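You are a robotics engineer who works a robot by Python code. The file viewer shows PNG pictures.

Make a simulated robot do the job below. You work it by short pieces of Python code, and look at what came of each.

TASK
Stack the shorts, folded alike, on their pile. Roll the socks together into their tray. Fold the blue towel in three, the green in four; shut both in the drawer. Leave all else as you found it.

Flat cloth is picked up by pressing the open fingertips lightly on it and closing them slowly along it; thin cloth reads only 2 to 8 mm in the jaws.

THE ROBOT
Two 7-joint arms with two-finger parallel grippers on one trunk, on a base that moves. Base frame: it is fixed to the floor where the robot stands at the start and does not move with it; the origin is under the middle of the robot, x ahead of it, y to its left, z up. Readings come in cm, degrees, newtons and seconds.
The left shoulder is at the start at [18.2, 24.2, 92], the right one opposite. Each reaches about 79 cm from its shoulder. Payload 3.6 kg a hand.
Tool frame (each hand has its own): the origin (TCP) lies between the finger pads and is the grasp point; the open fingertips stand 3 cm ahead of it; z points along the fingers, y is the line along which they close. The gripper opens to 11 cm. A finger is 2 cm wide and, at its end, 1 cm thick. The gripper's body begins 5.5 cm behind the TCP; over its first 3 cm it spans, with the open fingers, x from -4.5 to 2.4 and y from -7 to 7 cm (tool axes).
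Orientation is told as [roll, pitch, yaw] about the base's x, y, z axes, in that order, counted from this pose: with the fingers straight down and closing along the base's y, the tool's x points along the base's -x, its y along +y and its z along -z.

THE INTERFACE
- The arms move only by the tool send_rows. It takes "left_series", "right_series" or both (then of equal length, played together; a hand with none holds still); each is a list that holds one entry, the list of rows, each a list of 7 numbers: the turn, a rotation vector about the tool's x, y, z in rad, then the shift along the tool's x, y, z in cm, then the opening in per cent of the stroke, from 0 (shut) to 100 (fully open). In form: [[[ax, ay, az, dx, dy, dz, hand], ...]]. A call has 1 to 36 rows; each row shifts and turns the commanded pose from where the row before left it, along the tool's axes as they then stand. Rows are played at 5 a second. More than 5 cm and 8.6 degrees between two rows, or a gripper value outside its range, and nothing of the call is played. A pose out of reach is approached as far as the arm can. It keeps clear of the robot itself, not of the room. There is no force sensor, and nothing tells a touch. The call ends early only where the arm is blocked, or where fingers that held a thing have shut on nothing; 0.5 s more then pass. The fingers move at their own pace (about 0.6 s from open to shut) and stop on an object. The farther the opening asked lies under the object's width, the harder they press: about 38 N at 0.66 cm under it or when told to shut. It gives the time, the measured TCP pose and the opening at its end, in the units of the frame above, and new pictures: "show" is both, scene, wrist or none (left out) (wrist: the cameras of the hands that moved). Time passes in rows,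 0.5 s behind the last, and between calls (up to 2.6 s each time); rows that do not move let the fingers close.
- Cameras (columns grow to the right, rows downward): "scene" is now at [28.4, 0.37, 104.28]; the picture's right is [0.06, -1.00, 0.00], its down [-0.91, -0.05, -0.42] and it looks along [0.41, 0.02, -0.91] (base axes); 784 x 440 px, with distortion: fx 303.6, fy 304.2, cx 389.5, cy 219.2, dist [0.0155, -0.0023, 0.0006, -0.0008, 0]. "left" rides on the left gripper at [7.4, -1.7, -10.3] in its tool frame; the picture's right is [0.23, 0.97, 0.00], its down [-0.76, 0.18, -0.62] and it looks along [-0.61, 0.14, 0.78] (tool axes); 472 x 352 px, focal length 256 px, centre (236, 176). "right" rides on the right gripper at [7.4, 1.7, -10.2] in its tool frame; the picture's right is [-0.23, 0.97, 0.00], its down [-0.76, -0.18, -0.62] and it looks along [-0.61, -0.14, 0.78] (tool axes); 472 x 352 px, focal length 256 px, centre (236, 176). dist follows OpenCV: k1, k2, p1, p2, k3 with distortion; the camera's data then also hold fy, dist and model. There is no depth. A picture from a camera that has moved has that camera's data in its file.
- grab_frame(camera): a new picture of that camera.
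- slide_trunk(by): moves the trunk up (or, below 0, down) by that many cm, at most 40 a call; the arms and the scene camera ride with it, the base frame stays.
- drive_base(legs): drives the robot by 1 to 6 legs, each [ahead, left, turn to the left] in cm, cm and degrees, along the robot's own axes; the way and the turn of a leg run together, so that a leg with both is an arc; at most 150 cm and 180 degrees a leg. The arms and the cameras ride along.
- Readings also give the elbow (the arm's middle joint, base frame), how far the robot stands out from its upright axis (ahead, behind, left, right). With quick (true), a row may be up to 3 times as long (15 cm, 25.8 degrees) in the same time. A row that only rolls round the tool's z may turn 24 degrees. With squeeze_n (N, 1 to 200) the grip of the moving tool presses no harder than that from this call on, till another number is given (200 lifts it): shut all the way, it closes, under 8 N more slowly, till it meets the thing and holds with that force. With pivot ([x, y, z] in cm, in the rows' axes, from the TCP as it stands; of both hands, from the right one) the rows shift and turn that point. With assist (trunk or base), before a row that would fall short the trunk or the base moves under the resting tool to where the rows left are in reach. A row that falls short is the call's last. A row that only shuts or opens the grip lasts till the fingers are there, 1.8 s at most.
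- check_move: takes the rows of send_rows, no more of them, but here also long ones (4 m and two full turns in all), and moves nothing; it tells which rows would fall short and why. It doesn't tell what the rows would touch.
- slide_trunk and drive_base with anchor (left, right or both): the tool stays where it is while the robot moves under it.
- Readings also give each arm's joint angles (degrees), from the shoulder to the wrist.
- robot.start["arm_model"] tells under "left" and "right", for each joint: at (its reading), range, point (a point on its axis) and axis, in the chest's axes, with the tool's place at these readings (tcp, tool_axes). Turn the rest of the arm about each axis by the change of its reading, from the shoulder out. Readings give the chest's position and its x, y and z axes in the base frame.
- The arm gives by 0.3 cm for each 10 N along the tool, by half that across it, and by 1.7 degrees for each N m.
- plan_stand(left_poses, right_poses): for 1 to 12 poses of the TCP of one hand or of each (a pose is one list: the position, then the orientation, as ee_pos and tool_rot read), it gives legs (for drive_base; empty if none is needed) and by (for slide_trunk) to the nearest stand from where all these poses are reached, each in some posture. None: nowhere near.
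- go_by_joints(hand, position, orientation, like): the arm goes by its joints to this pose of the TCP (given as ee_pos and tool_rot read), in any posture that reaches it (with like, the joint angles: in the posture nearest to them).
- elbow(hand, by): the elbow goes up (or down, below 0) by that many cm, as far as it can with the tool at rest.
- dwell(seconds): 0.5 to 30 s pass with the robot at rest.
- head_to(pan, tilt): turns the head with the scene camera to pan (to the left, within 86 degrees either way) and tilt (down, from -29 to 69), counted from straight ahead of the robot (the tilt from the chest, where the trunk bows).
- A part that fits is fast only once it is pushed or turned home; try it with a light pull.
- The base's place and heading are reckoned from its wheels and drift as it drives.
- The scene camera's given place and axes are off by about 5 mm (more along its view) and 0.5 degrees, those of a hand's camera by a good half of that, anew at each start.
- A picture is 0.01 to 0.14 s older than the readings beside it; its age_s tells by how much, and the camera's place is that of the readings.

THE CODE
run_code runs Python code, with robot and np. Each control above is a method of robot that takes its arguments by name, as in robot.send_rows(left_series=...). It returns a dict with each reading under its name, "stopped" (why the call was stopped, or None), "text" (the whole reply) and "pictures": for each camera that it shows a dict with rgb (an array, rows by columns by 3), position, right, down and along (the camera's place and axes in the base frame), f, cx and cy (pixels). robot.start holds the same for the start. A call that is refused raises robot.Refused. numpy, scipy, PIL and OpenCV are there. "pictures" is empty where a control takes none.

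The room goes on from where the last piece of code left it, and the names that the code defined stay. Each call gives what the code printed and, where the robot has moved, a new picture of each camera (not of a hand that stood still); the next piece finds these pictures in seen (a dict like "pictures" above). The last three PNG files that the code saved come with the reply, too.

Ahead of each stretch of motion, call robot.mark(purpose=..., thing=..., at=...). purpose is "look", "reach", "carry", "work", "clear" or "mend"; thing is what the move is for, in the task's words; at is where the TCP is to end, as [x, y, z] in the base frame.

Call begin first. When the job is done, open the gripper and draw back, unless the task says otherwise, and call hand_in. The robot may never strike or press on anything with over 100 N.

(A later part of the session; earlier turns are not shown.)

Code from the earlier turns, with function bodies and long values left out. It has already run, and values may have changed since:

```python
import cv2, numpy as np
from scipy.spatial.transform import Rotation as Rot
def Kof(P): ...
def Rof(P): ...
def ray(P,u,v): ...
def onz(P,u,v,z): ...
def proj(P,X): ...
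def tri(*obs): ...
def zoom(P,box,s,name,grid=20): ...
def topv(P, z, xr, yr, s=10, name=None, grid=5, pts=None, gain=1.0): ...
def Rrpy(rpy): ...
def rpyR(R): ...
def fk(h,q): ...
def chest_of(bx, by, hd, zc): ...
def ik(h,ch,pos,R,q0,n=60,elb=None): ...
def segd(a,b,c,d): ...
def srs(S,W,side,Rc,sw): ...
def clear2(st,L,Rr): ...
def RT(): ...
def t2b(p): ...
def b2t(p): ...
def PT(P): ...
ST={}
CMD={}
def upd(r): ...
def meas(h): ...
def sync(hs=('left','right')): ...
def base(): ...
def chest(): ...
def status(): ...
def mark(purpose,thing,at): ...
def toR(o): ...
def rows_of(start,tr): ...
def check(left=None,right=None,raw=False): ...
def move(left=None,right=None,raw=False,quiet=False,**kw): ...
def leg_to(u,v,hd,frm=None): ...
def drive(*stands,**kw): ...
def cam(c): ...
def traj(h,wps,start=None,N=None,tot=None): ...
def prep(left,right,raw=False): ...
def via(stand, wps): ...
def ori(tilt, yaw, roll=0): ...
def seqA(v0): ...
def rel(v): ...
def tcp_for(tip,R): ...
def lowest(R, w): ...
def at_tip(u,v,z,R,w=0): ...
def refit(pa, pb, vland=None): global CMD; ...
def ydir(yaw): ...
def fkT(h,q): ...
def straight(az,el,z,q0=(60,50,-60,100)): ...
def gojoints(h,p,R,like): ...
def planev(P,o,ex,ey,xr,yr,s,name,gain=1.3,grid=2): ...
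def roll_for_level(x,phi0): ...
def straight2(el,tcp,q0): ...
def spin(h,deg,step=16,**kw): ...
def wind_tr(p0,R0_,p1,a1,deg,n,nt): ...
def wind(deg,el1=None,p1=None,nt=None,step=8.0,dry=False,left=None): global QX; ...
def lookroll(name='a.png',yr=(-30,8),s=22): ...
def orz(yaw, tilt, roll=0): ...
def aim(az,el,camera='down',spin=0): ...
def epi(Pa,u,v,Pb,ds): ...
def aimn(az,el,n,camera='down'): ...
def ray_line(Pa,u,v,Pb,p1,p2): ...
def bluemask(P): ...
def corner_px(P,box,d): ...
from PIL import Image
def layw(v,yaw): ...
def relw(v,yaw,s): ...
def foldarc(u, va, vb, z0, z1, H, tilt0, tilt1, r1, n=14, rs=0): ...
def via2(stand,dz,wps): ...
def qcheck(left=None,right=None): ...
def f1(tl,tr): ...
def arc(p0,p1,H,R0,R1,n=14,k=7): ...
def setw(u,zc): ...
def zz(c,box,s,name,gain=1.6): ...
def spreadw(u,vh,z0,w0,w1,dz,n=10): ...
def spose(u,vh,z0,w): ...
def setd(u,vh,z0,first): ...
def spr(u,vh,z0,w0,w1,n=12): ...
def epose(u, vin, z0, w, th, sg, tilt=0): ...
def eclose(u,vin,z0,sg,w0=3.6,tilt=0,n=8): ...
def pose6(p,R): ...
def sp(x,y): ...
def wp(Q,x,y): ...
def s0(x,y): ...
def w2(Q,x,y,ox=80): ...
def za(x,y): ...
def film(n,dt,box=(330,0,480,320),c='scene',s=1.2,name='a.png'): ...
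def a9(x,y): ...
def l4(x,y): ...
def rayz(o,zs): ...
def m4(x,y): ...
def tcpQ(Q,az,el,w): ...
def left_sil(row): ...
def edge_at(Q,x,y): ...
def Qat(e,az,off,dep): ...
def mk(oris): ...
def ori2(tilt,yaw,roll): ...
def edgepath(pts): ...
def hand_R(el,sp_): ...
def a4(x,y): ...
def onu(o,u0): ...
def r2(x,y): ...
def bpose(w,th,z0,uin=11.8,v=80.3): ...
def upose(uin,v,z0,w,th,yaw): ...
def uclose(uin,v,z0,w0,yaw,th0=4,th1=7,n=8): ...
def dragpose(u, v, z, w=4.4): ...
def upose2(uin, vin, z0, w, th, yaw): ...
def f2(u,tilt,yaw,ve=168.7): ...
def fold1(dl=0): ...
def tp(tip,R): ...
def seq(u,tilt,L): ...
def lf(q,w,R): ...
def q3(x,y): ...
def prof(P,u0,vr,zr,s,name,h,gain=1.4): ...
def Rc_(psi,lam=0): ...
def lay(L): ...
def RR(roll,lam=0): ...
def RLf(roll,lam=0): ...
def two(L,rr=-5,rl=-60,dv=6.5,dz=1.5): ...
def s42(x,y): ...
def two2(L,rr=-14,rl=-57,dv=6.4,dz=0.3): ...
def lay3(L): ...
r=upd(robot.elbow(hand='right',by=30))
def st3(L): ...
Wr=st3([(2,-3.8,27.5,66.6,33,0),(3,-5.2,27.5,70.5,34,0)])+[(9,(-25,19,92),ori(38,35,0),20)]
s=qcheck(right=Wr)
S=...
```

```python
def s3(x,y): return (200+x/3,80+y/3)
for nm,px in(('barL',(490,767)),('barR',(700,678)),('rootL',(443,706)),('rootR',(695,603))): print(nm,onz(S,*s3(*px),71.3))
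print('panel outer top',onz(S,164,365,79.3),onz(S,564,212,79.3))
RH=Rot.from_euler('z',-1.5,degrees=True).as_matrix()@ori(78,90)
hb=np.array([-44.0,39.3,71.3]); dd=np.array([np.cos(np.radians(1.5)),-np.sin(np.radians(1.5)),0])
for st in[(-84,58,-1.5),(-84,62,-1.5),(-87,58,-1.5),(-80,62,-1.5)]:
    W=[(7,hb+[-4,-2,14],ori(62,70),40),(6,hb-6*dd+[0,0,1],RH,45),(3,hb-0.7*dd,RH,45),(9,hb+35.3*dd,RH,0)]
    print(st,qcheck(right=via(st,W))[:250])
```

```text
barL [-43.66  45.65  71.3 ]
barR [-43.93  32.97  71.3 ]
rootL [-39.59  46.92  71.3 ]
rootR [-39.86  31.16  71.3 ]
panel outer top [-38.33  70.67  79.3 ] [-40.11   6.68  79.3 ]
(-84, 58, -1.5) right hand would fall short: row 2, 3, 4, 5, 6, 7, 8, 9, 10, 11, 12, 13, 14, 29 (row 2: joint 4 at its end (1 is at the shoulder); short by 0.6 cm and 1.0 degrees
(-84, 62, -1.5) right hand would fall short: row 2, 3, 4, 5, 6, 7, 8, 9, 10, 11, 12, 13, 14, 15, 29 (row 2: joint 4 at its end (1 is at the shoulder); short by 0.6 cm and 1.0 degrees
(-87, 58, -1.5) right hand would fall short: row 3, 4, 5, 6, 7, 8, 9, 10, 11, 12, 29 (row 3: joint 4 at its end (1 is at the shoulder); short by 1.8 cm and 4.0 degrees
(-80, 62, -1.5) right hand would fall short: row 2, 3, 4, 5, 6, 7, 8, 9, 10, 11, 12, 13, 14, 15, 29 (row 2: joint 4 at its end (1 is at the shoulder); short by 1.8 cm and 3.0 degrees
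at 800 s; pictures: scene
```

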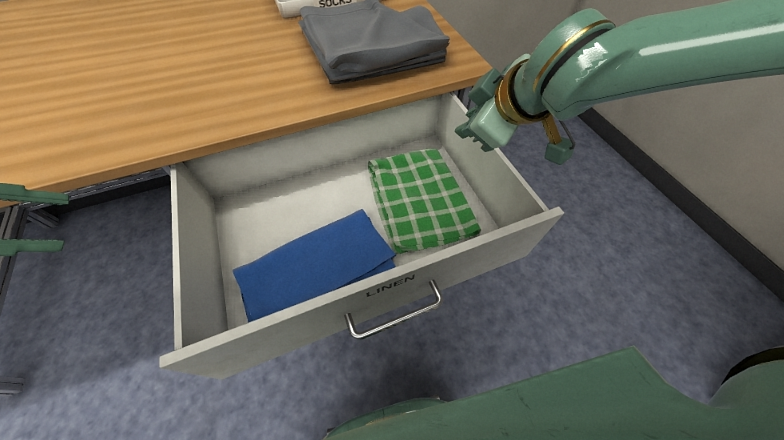

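```python
for st in[(-90,58,-1.5),(-94,58,-1.5),(-98,56,-1.5)]:
    W=[(5,hb+[-4.5,-6,12],ori(50,60),40),(6,hb-6*dd+[0,0,1],RH,45),(3,hb-0.7*dd,RH,45)]
    print(st,qcheck(right=via(st,W))[:250])
    for d in(24,30,35.3):
        W2=W+[(12,hb+d*dd,RH,0)]
        print('     ',d,qcheck(right=via(st,W2))[:250])
```

```text
(-90, 58, -1.5) right hand would fall short: row 3, 4, 5, 6 (row 3: joint 4 at its end (1 is at the shoulder); short by 2.5 cm and 4.0 degrees
      24 right hand would fall short: row 3, 4, 5, 6 (row 3: joint 4 at its end (1 is at the shoulder); short by 2.5 cm and 4.0 degrees
      30 right hand would fall short: row 3, 4, 5, 6 (row 3: joint 4 at its end (1 is at the shoulder); short by 2.5 cm and 4.0 degrees
      35.3 right hand would fall short: row 3, 4, 5, 6, 25, 26 (row 3: joint 4 at its end (1 is at the shoulder); short by 2.5 cm and 4.0 degrees
(-94, 58, -1.5) every row is in reach
      24 every row is in reach
      30 right hand would fall short: row 26 (row 26: the arm is stretched; short by 2.2 cm and 0.0 degrees
      35.3 right hand would fall short: row 25, 26 (row 25: the arm is stretched; short by 3.7 cm and 0.0 degrees
(-98, 56, -1.5) every row is in reach
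      24 right hand would fall short: row 26 (row 26: the arm is stretched; short by 0.5 cm and 0.0 degrees
      30 right hand would fall short: row 24, 25, 26 (row 24: the arm is stretched; short by 0.4 cm and 0.0 degrees
      35.3 right hand would fall short: row 23, 24, 25, 26 (row 23: the arm is stretched; short by 0.7 cm and 0.0 degrees
at 800 s; pictures: scene
```

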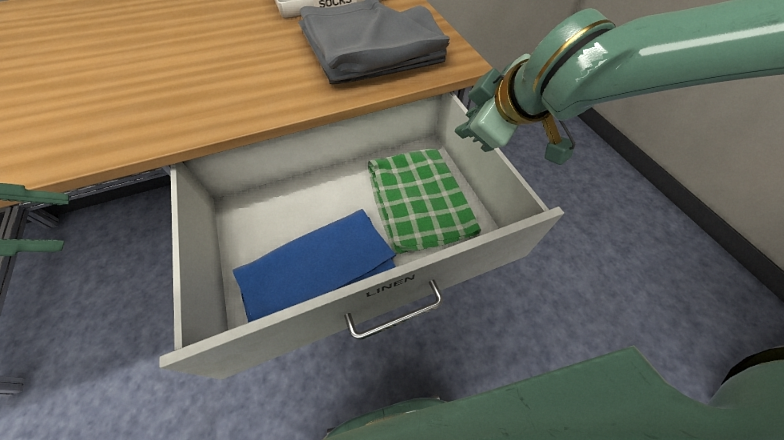

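```python
for st in[(-81,76,-1.5),(-82,72,-1.5),(-83,69,-1.5),(-85,48,-5),(-84,45,-8)]:
    W=[(6,hb+[-4.5,-2,13],ori(48,60),40),(6,hb-6*dd+[0,0,1],RH,45),(3,hb-0.7*dd,RH,45),(12,hb+35.6*dd,RH,0)]
    print(st,qcheck(right=via(st,W))[:250])
```

```text
(-81, 76, -1.5) right hand would fall short: row 2, 3, 4, 5, 6, 7, 8, 9, 10, 11, 12, 13, 14, 15, 32, 33 (row 2: joint 4 at its end (1 is at the shoulder); short by 1.1 cm and 1.0 degrees
(-82, 72, -1.5) right hand would fall short: row 2, 3, 4, 5, 6, 7, 8, 9, 10, 11, 12, 13, 28, 29 (row 2: joint 4 at its end (1 is at the shoulder); short by 2.0 cm and 2.0 degrees
(-83, 69, -1.5) right hand would fall short: row 2, 3, 4, 5, 6, 7, 8, 9, 10, 11, 12, 26, 27 (row 2: joint 4 at its end (1 is at the shoulder); short by 2.2 cm and 2.0 degrees
(-85, 48, -5) right hand would fall short: row 3, 4, 5, 6, 29, 30 (row 3: joint 4 at its end (1 is at the shoulder); short by 4.0 cm and 4.0 degrees
(-84, 45, -8) right hand would fall short: row 3, 4, 5, 11, 12, 13, 14, 15, 16, 35, 36 (row 3: joint 4 at its end (1 is at the shoulder); short by 1.8 cm and 1.0 degrees
at 800 s; pictures: scene
```

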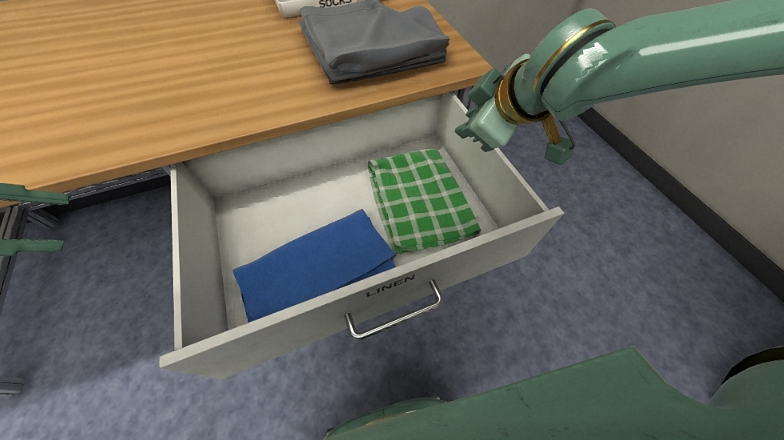

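```python
mark('reach','drawer',hb-0.7*dd)
drive((-95.5,57,-1.5))
S=cam('scene')
W=[(5,hb+[-5.5,-3,11],ori(55,65),40),(6,hb-6.5*dd+[0,0,1.2],RH,45)]
s=qcheck(right=W); print(s[:250])
if 'every row' in s:
    move(right=W); print('elbow',b2t(ST['right_elbow']))
    S=zz('scene',(0,0,784,440),1.5,'a.png',1.2); Rc=zz('right',(0,0,472,352),2.2,'b.png',1.2)
```

```text
t 802.5 stopped None base [-95.45  56.99  -2.07] chest z 109.9
  left [-52.36  83.87  98.89] [-32.1   27.8   54.63] grip 3.53 err [0. 0. 0.] q [109.5, 89.5, -88.0, 127.5, 138.2, -72.1, 118.0]
  right [-44.23  31.46  91.86] [-24.5  -30.4   48.13] grip 2.3 err [0. 0. 0.] q [126.4, 60.6, -121.8, 131.4, 70.8, -69.1, 59.5]
every row is in reach
t 805.2 stopped None base [-95.43  56.99  -2.07] chest z 109.94
  left [-52.37  83.89  98.89] [-32.2   27.8   54.63] grip 3.53 err [-0.01  0.02  0.  ] q [109.4, 89.5, -88.1, 127.5, 138.2, -72.1, 118.0]
  right [-50.54  39.51  72.52] [-78.1    0.1   88.63] grip 5.0 err [-0.04  0.04  0.02] q [70.7, 33.3, -127.9, 113.8, 4.1, -121.4, 75.0]
elbow [-64.47  16.69  93.08]
at 805 s; pictures: scene, right, left, a.png, b.png
```

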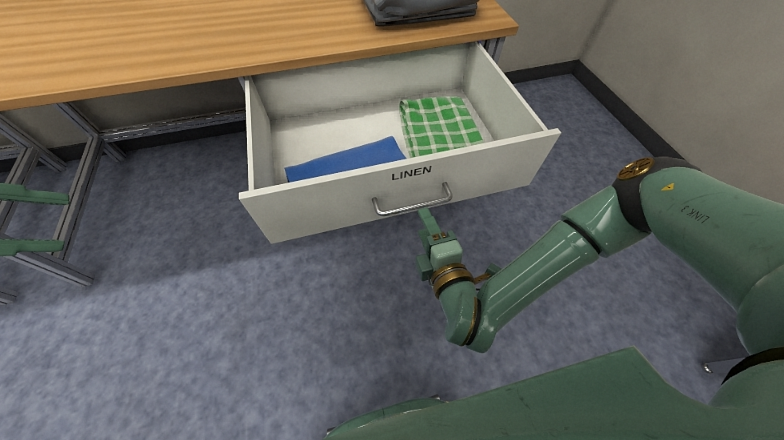

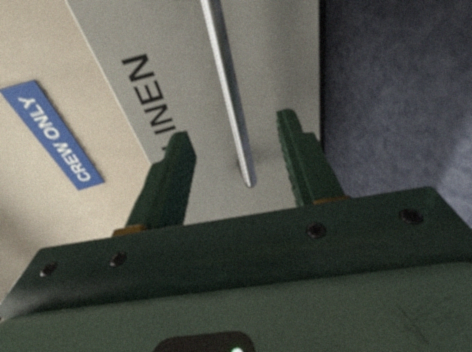

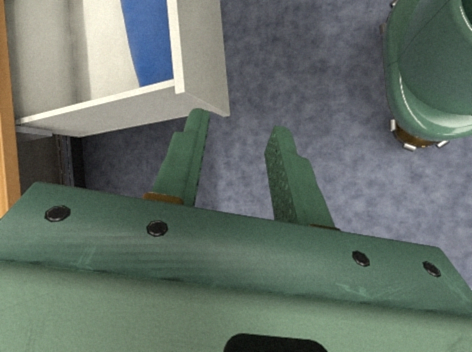

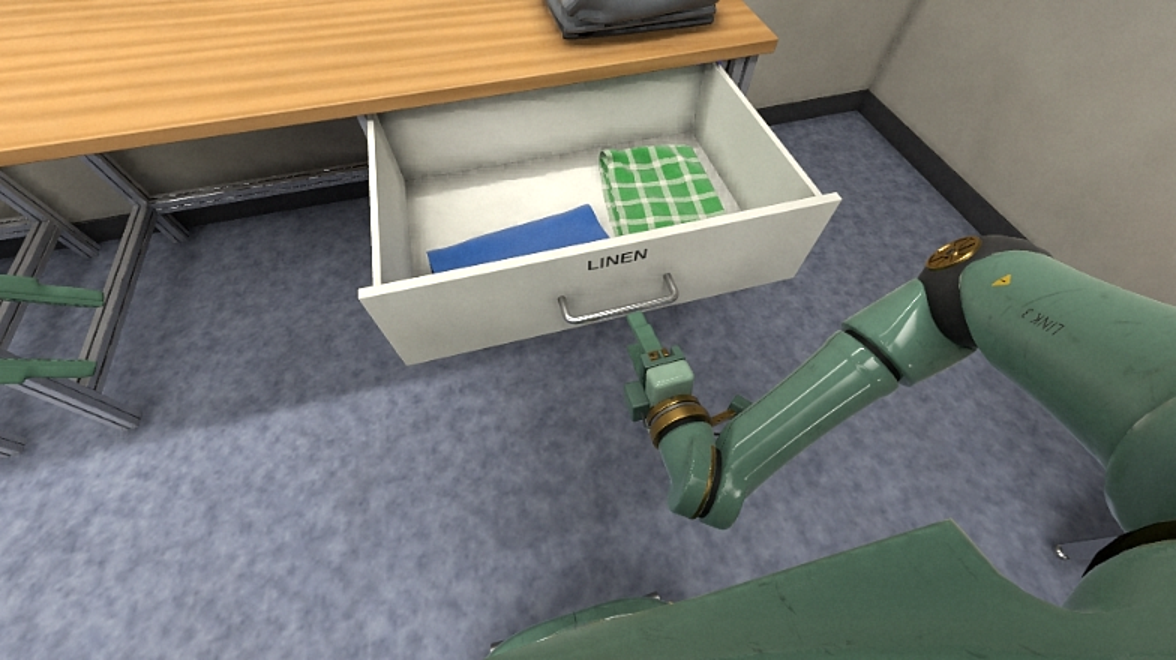

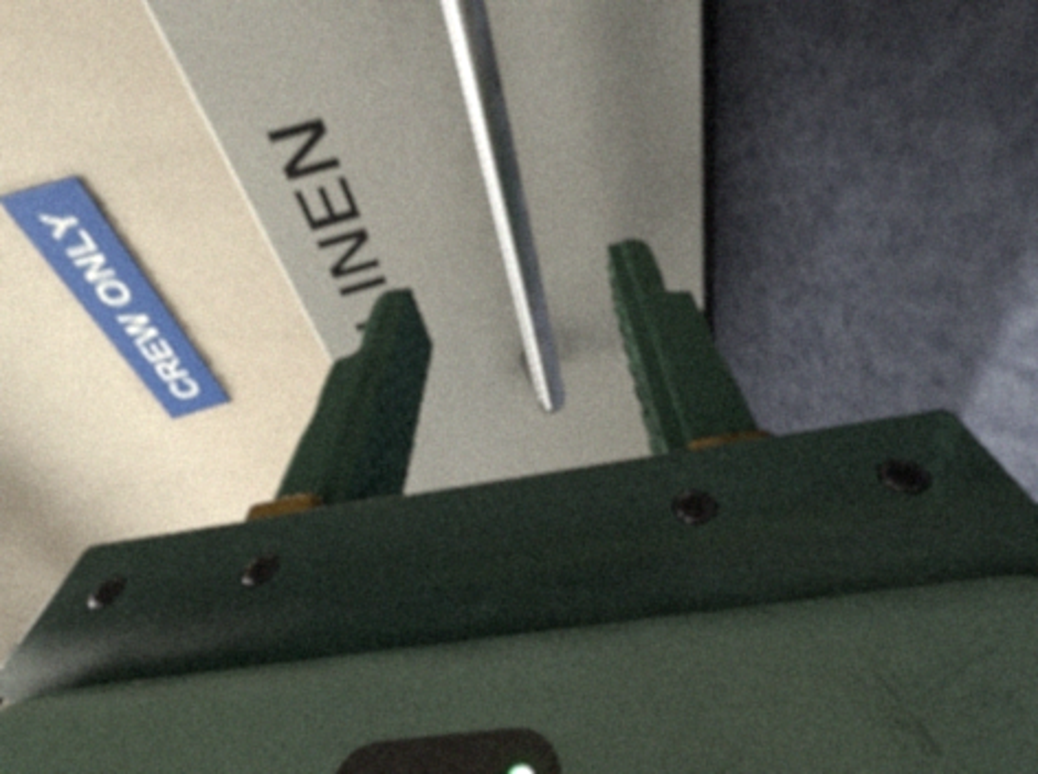

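```python
def s15(x,y): return (x/1.5,y/1.5)
print('bar',onz(S,*s15(580,319),71.3),onz(S,*s15(665,301),71.3))
print('panel outer top',onz(S,*s15(360,297),79.3),onz(S,*s15(842,199),79.3))
print('table edge',onz(S,*s15(10,152),82.2),onz(S,*s15(777,39),82.2))
print('left wall',onz(S,*s15(373,285),79.3),onz(S,*s15(367,122),79.3))
for u in(-44.5,-43.8,-43): print(u,onu((Rc,466/2.2,10/2.2),u),onu((Rc,510/2.2,225/2.2),u),onu((Rc,548/2.2,395/2.2),u))
print(Rc['position'])
```

```text
bar [-44.12  45.46  71.3 ] [-44.69  33.24  71.3 ]
panel outer top [-38.61  70.91  79.3 ] [-40.74   6.77  79.3 ]
table edge [ -2.43 113.91  82.2 ] [-5.29 -1.97 82.2 ]
left wall [-37.23  69.35  79.3 ] [-4.11 68.35 79.3 ]
-44.5 [-44.5   33.13  71.07] [-44.5   38.63  71.33] [-44.5   45.26  71.52]
-43.8 [-43.8   33.15  70.99] [-43.8   38.89  71.26] [-43.8   45.8   71.46]
-43 [-43.    33.18  70.9 ] [-43.    39.19  71.18] [-43.    46.41  71.39]
[-61.1   32.49  72.97]
at 805 s; pictures: none, as the robot has not moved
```

```python
an=np.radians(-1.75); dd=np.array([np.cos(an),np.sin(an),0]); RH=Rot.from_euler('z',-1.75,degrees=True).as_matrix()@ori(78,90)
hb=np.array([-44.2,39.3,71.3]); pg=hb-0.5*RH[:,2]
mark('reach','drawer',pg)
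W=[(4,pg,RH,35),(4,pg,RH,0),(2,None,None,0)]
s=qcheck(right=W); print(s[:250])
if 'every row' in s: move(right=W,squeeze_n=15)
```

```text
every row is in reach
t 808.5 stopped None base [-95.43  56.99  -2.07] chest z 109.86
  left [-52.35  83.89  98.89] [-32.1   27.8   54.63] grip 3.53 err [0.01 0.02 0.  ] q [109.6, 89.5, -88.0, 127.5, 138.3, -72.2, 118.1]
  right [-44.67  39.31  71.38] [-77.9   -0.4   88.53] grip 1.19 err [ 0.02 -0.   -0.02] q [74.2, 31.3, -126.1, 104.4, 1.9, -107.9, 71.9]
at 809 s; pictures: scene, right
```

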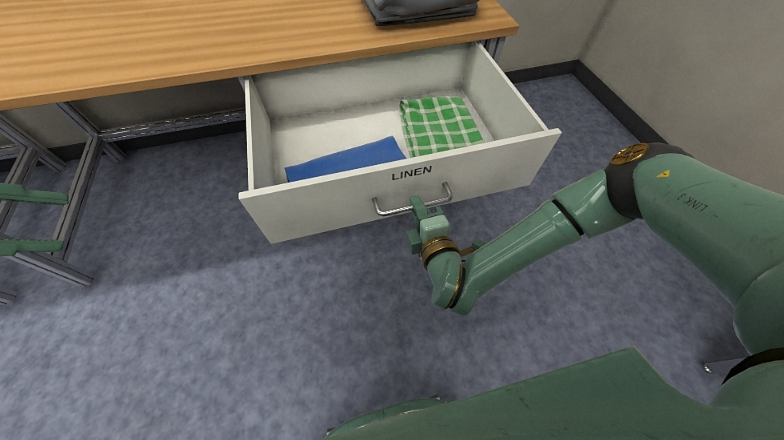

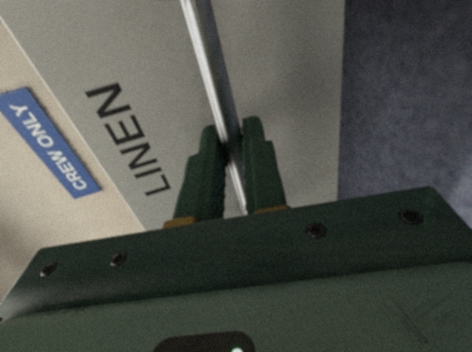

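```python
p0=meas('right')[0].copy()
mark('work','drawer',p0+35.9*dd)
b=base(); drive((b[0]+21*dd[0],b[1]+21*dd[1],b[2]))
print('travel',(meas('right')[0]-p0)@dd,(meas('right')[0]-p0))
S=zz('scene',(0,0,784,440),1.5,'a.png',1.2)
```

```text
t 816.4 stopped None base [-73.68  56.44  -2.37] chest z 109.86
  left [-30.72  83.05  98.87] [-32.1   27.8   54.43] grip 3.53 err [0. 0. 0.] q [109.6, 89.5, -88.0, 127.5, 138.3, -72.2, 118.1]
  right [-23.37  38.56  71.39] [-77.8   -0.5   88.33] grip 1.19 err [0. 0. 0.] q [74.0, 31.3, -126.0, 104.6, 1.9, -108.1, 71.9]
travel 21.311788259753236 [21.3  -0.75  0.01]
at 816 s; pictures: scene, right, left, a.png
```

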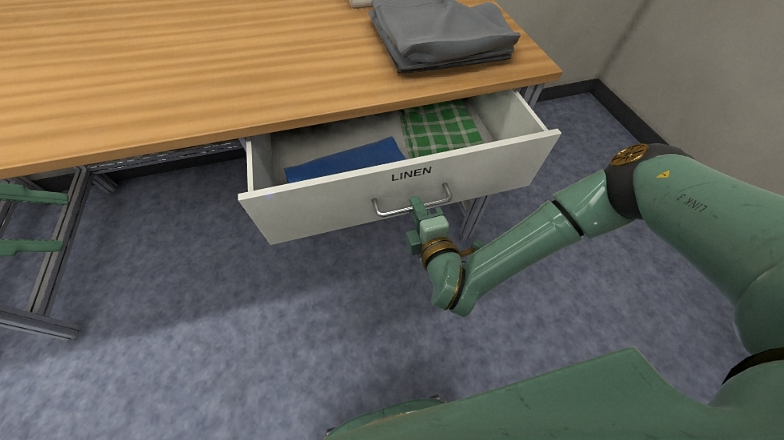

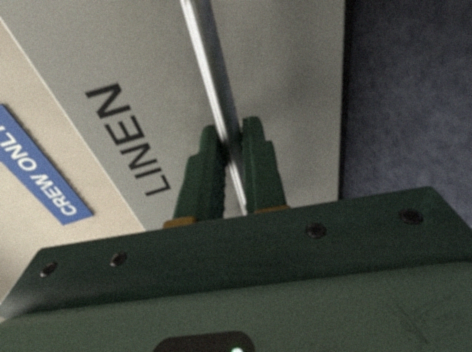

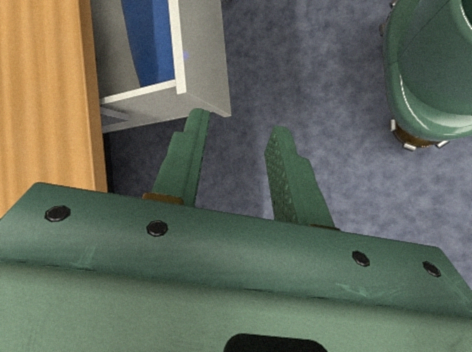

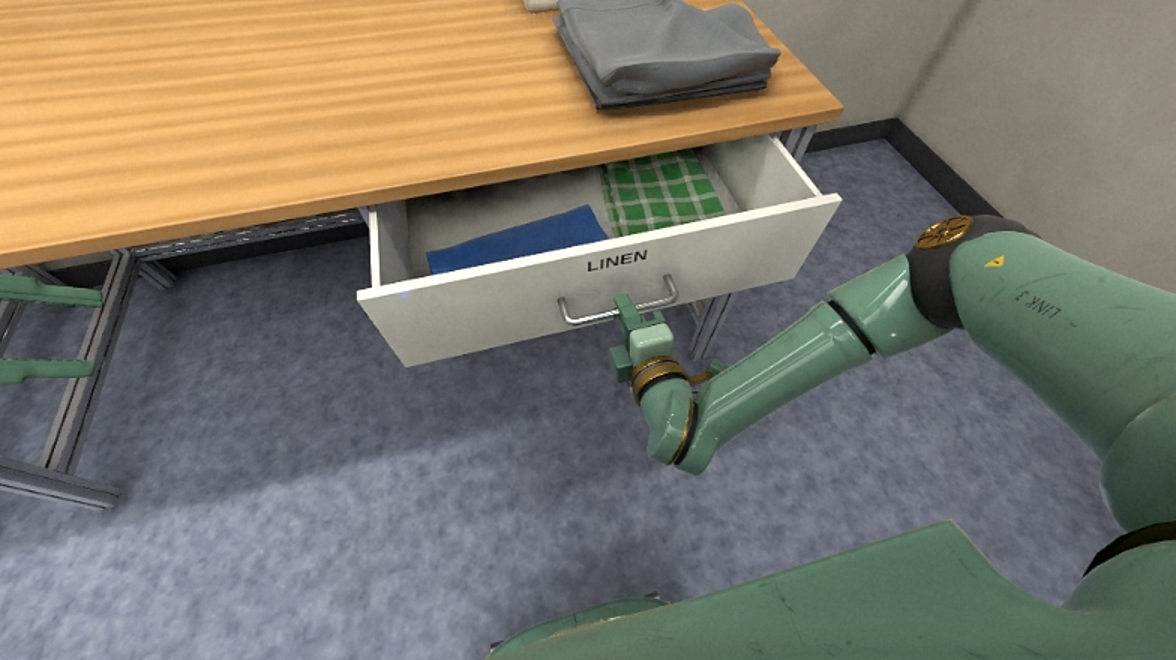

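```python
p1,R1=CMD['right']; p1=p1.copy(); done=(p1-p0)@dd
W=[(8,p1+(33.0-done)*dd,R1,0),(5,p1+(35.7-done)*dd,R1,0)]
s=qcheck(right=W); print(s[:250])
if 'every row' in s:
    move(right=W); print('travel',(meas('right')[0]-p0)@dd,'lag',(CMD['right'][0]-meas('right')[0])@dd)
    S=zz('scene',(100,60,684,300),2,'a.png',1.2)
```

```text
every row is in reach
t 819.4 stopped None base [-73.68  56.44  -2.37] chest z 109.89
  left [-30.76  83.04  98.89] [-32.2   27.8   54.43] grip 3.53 err [-0.04 -0.01  0.02] q [109.5, 89.5, -88.0, 127.5, 138.2, -72.1, 118.1]
  right [-8.98 38.21 71.54] [-78.1   -0.9   88.43] grip 1.19 err [0.02 0.09 0.15] q [79.7, 22.8, -122.1, 77.2, -3.2, -77.4, 65.2]
travel 35.71368440548595 lag -0.01368440548594975
at 819 s; pictures: scene, right, a.png
```

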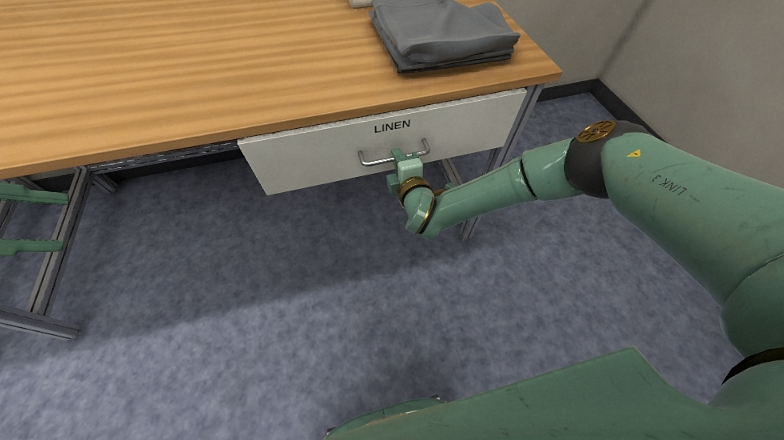

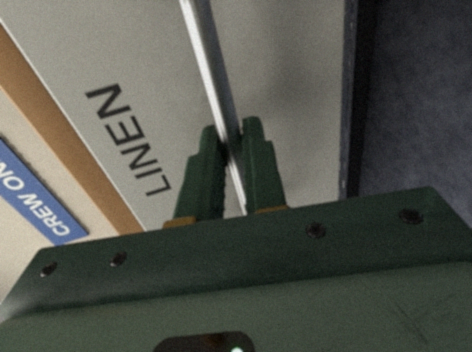

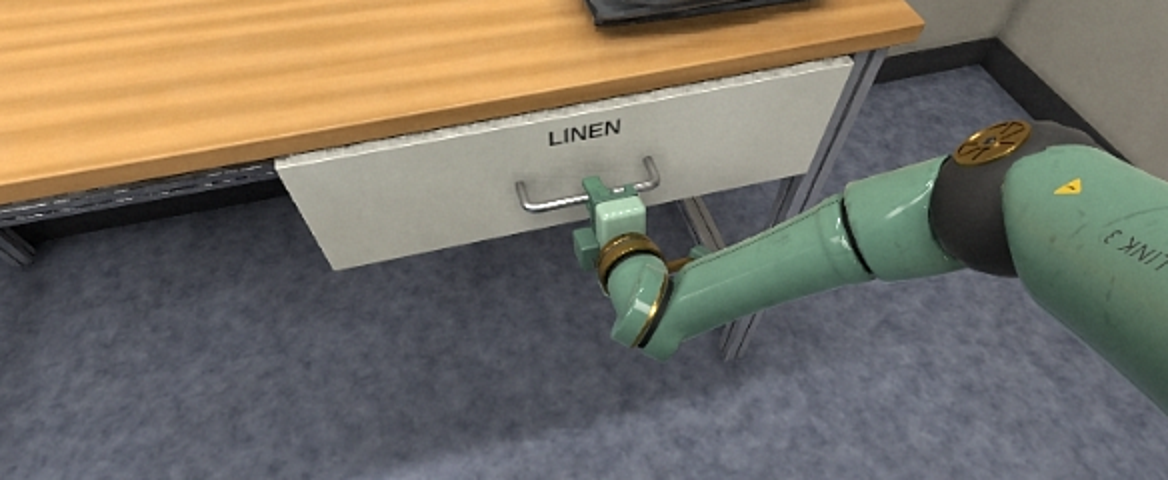

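```python
for k in range(3):
    p,R=CMD['right']; move(right=[(2,p+0.6*dd,R,0)],quiet=True)
    lag=(CMD['right'][0]-meas('right')[0])@dd; print('travel',(meas('right')[0]-p0)@dd,'lag',lag)
    if lag>0.15: break
S=zz('scene',(100,60,684,300),2,'a.png',1.2)
```

```text
travel 36.17674323563428 lag 0.12325676436573105
travel 36.329322549924676 lag 0.570677450075324
at 821 s; pictures: scene, right, a.png
```

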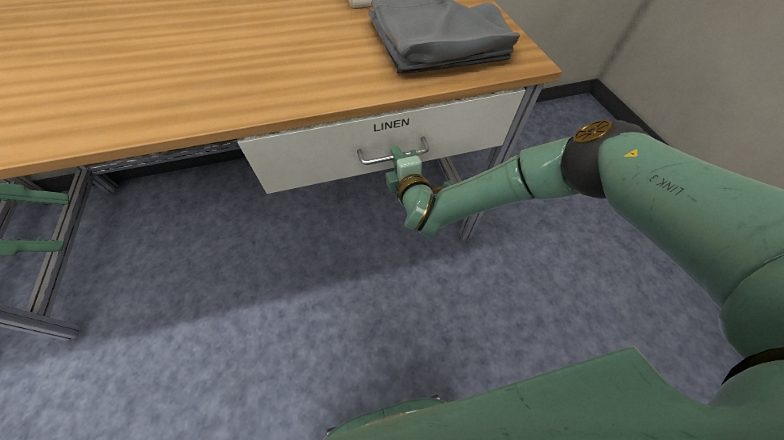

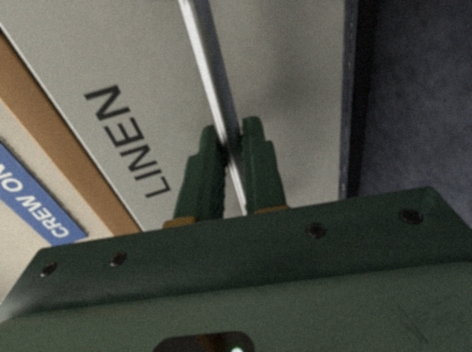

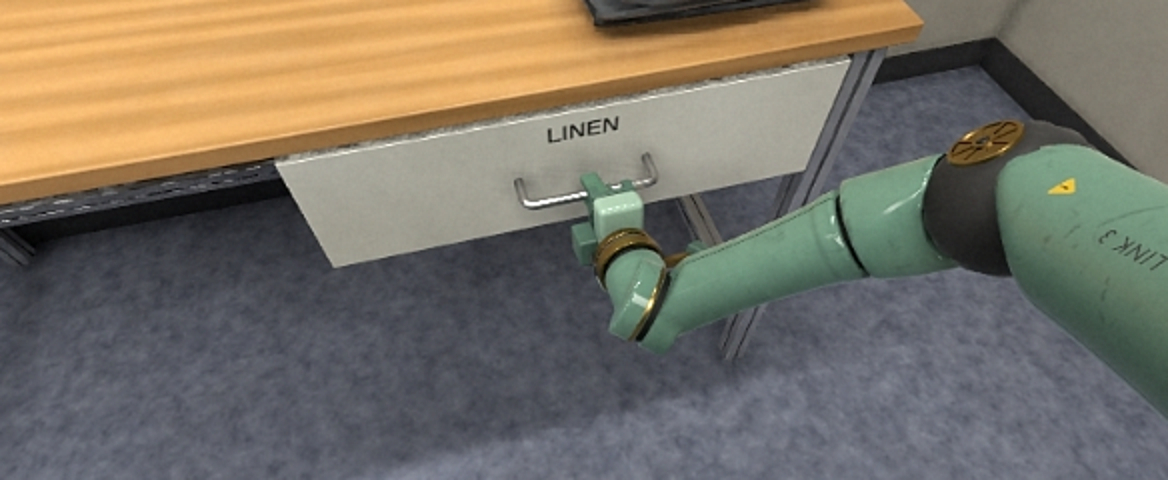

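```python
p,R=CMD['right']; pe=p-0.65*dd
mark('clear','drawer',pe-20*dd+[0,-6,4])
W=[(1,pe,R,0),(3,pe,R,50),(4,pe-7*R[:,2],R,60),(5,pe-20*dd+[0,-6,4],R,70)]
s=qcheck(right=W); print(s[:250])
if 'every row' in s:
    move(right=W,squeeze_n=200)
    S1=zz('scene',(100,60,684,300),2,'b.png',1.2)
    upd(robot.head_to(pan=-8,tilt=28))
    S=zz('scene',(0,0,784,440),1.6,'a.png',1.2)
    print('handle',onz(S1,361,164,71.3),onz(S1,425,151,71.3))
```

```text
every row is in reach
t 824.3 stopped None base [-73.68  56.45  -2.37] chest z 109.89
  left [-30.72  83.04  98.89] [-32.2   27.8   54.43] grip 3.53 err [ 0.   -0.01  0.02] q [109.5, 89.5, -88.0, 127.5, 138.3, -72.2, 118.1]
  right [-28.48  32.76  75.37] [-77.7   -0.5   88.43] grip 7.7 err [-0.04  0.04 -0.02] q [72.3, 48.2, -124.7, 121.0, -8.0, -107.8, 66.2]
handle [-8.34 46.34 71.3 ] [-8.82 31.03 71.3 ]
at 826 s; pictures: scene, right, b.png, a.png
```

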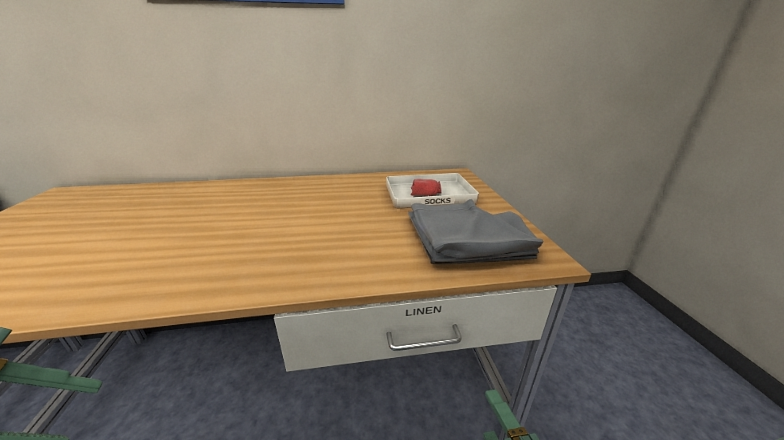

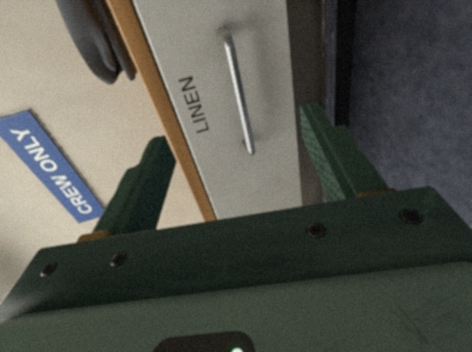

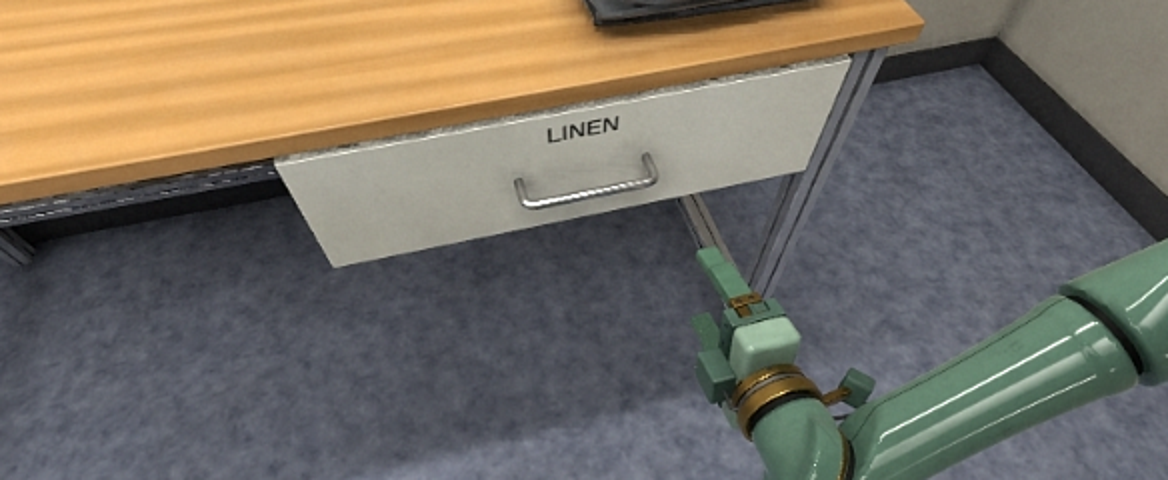

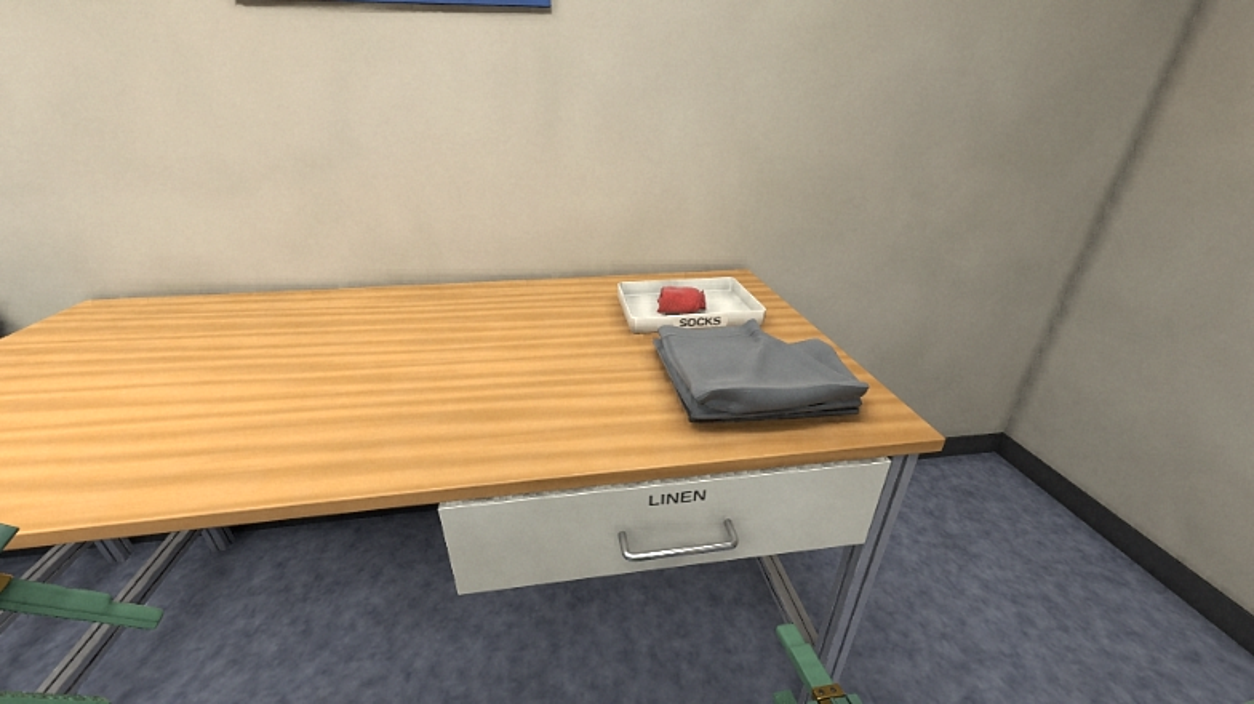

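```python
zz(S,(375,160,560,275),6,'a.png',1.3)
Image.fromarray(np.asarray(robot.start['pictures']['scene']['rgb']).astype(np.uint8)).resize((1254,704),Image.BICUBIC).save('b.png')
status()
```

```text
t 825.6 stopped None base [-73.68  56.45  -2.37] chest z 109.89
  left [-30.73  83.03  98.89] [-32.2   27.8   54.43] grip 3.53 err [-0.01 -0.02  0.02] q [109.5, 89.5, -88.0, 127.5, 138.3, -72.2, 118.1]
  right [-28.46  32.72  75.41] [-77.8   -0.4   88.43] grip 7.7 err [-0.03  0.    0.02] q [72.3, 48.2, -124.7, 121.0, -8.1, -107.8, 66.1]
at 826 s; pictures: a.png, b.png
```

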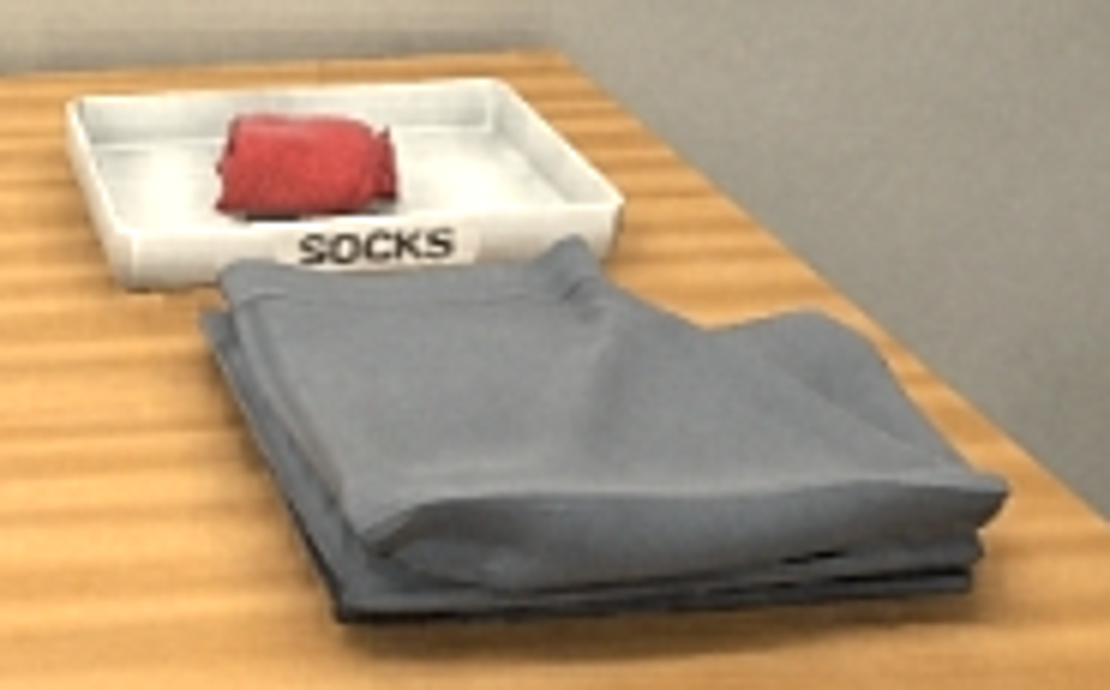

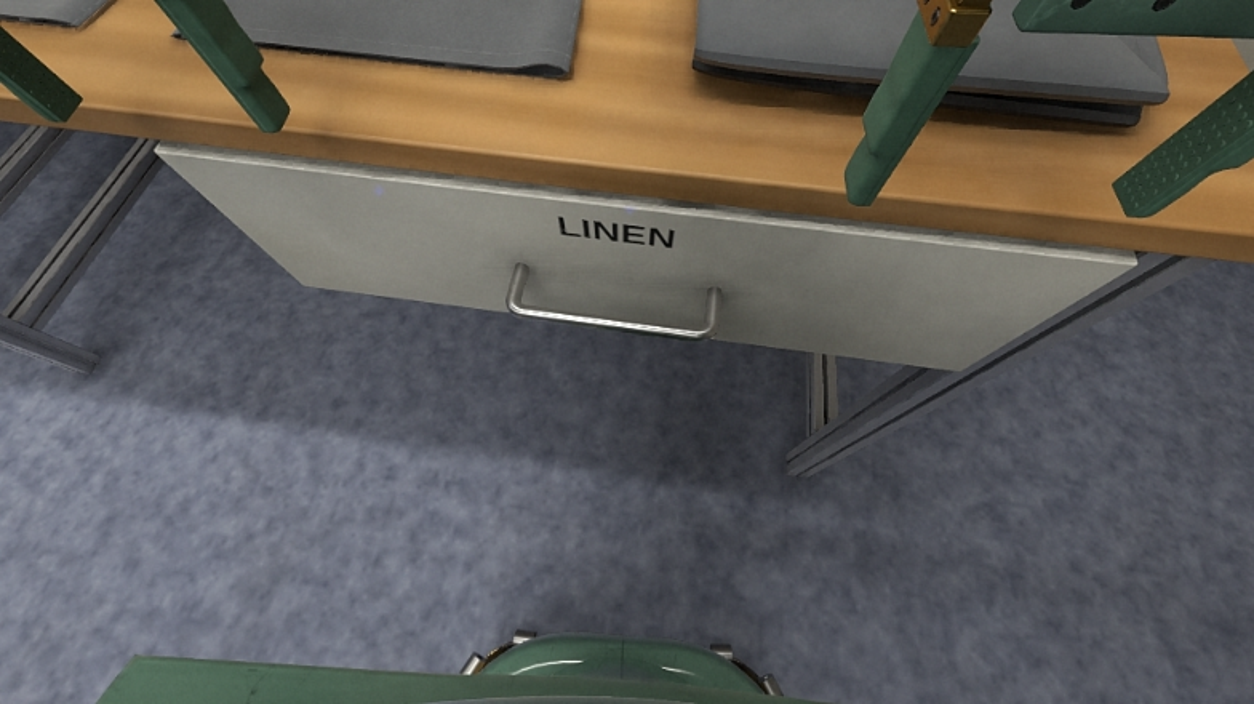

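Request:
hand_in()

```text
Handed in.
```

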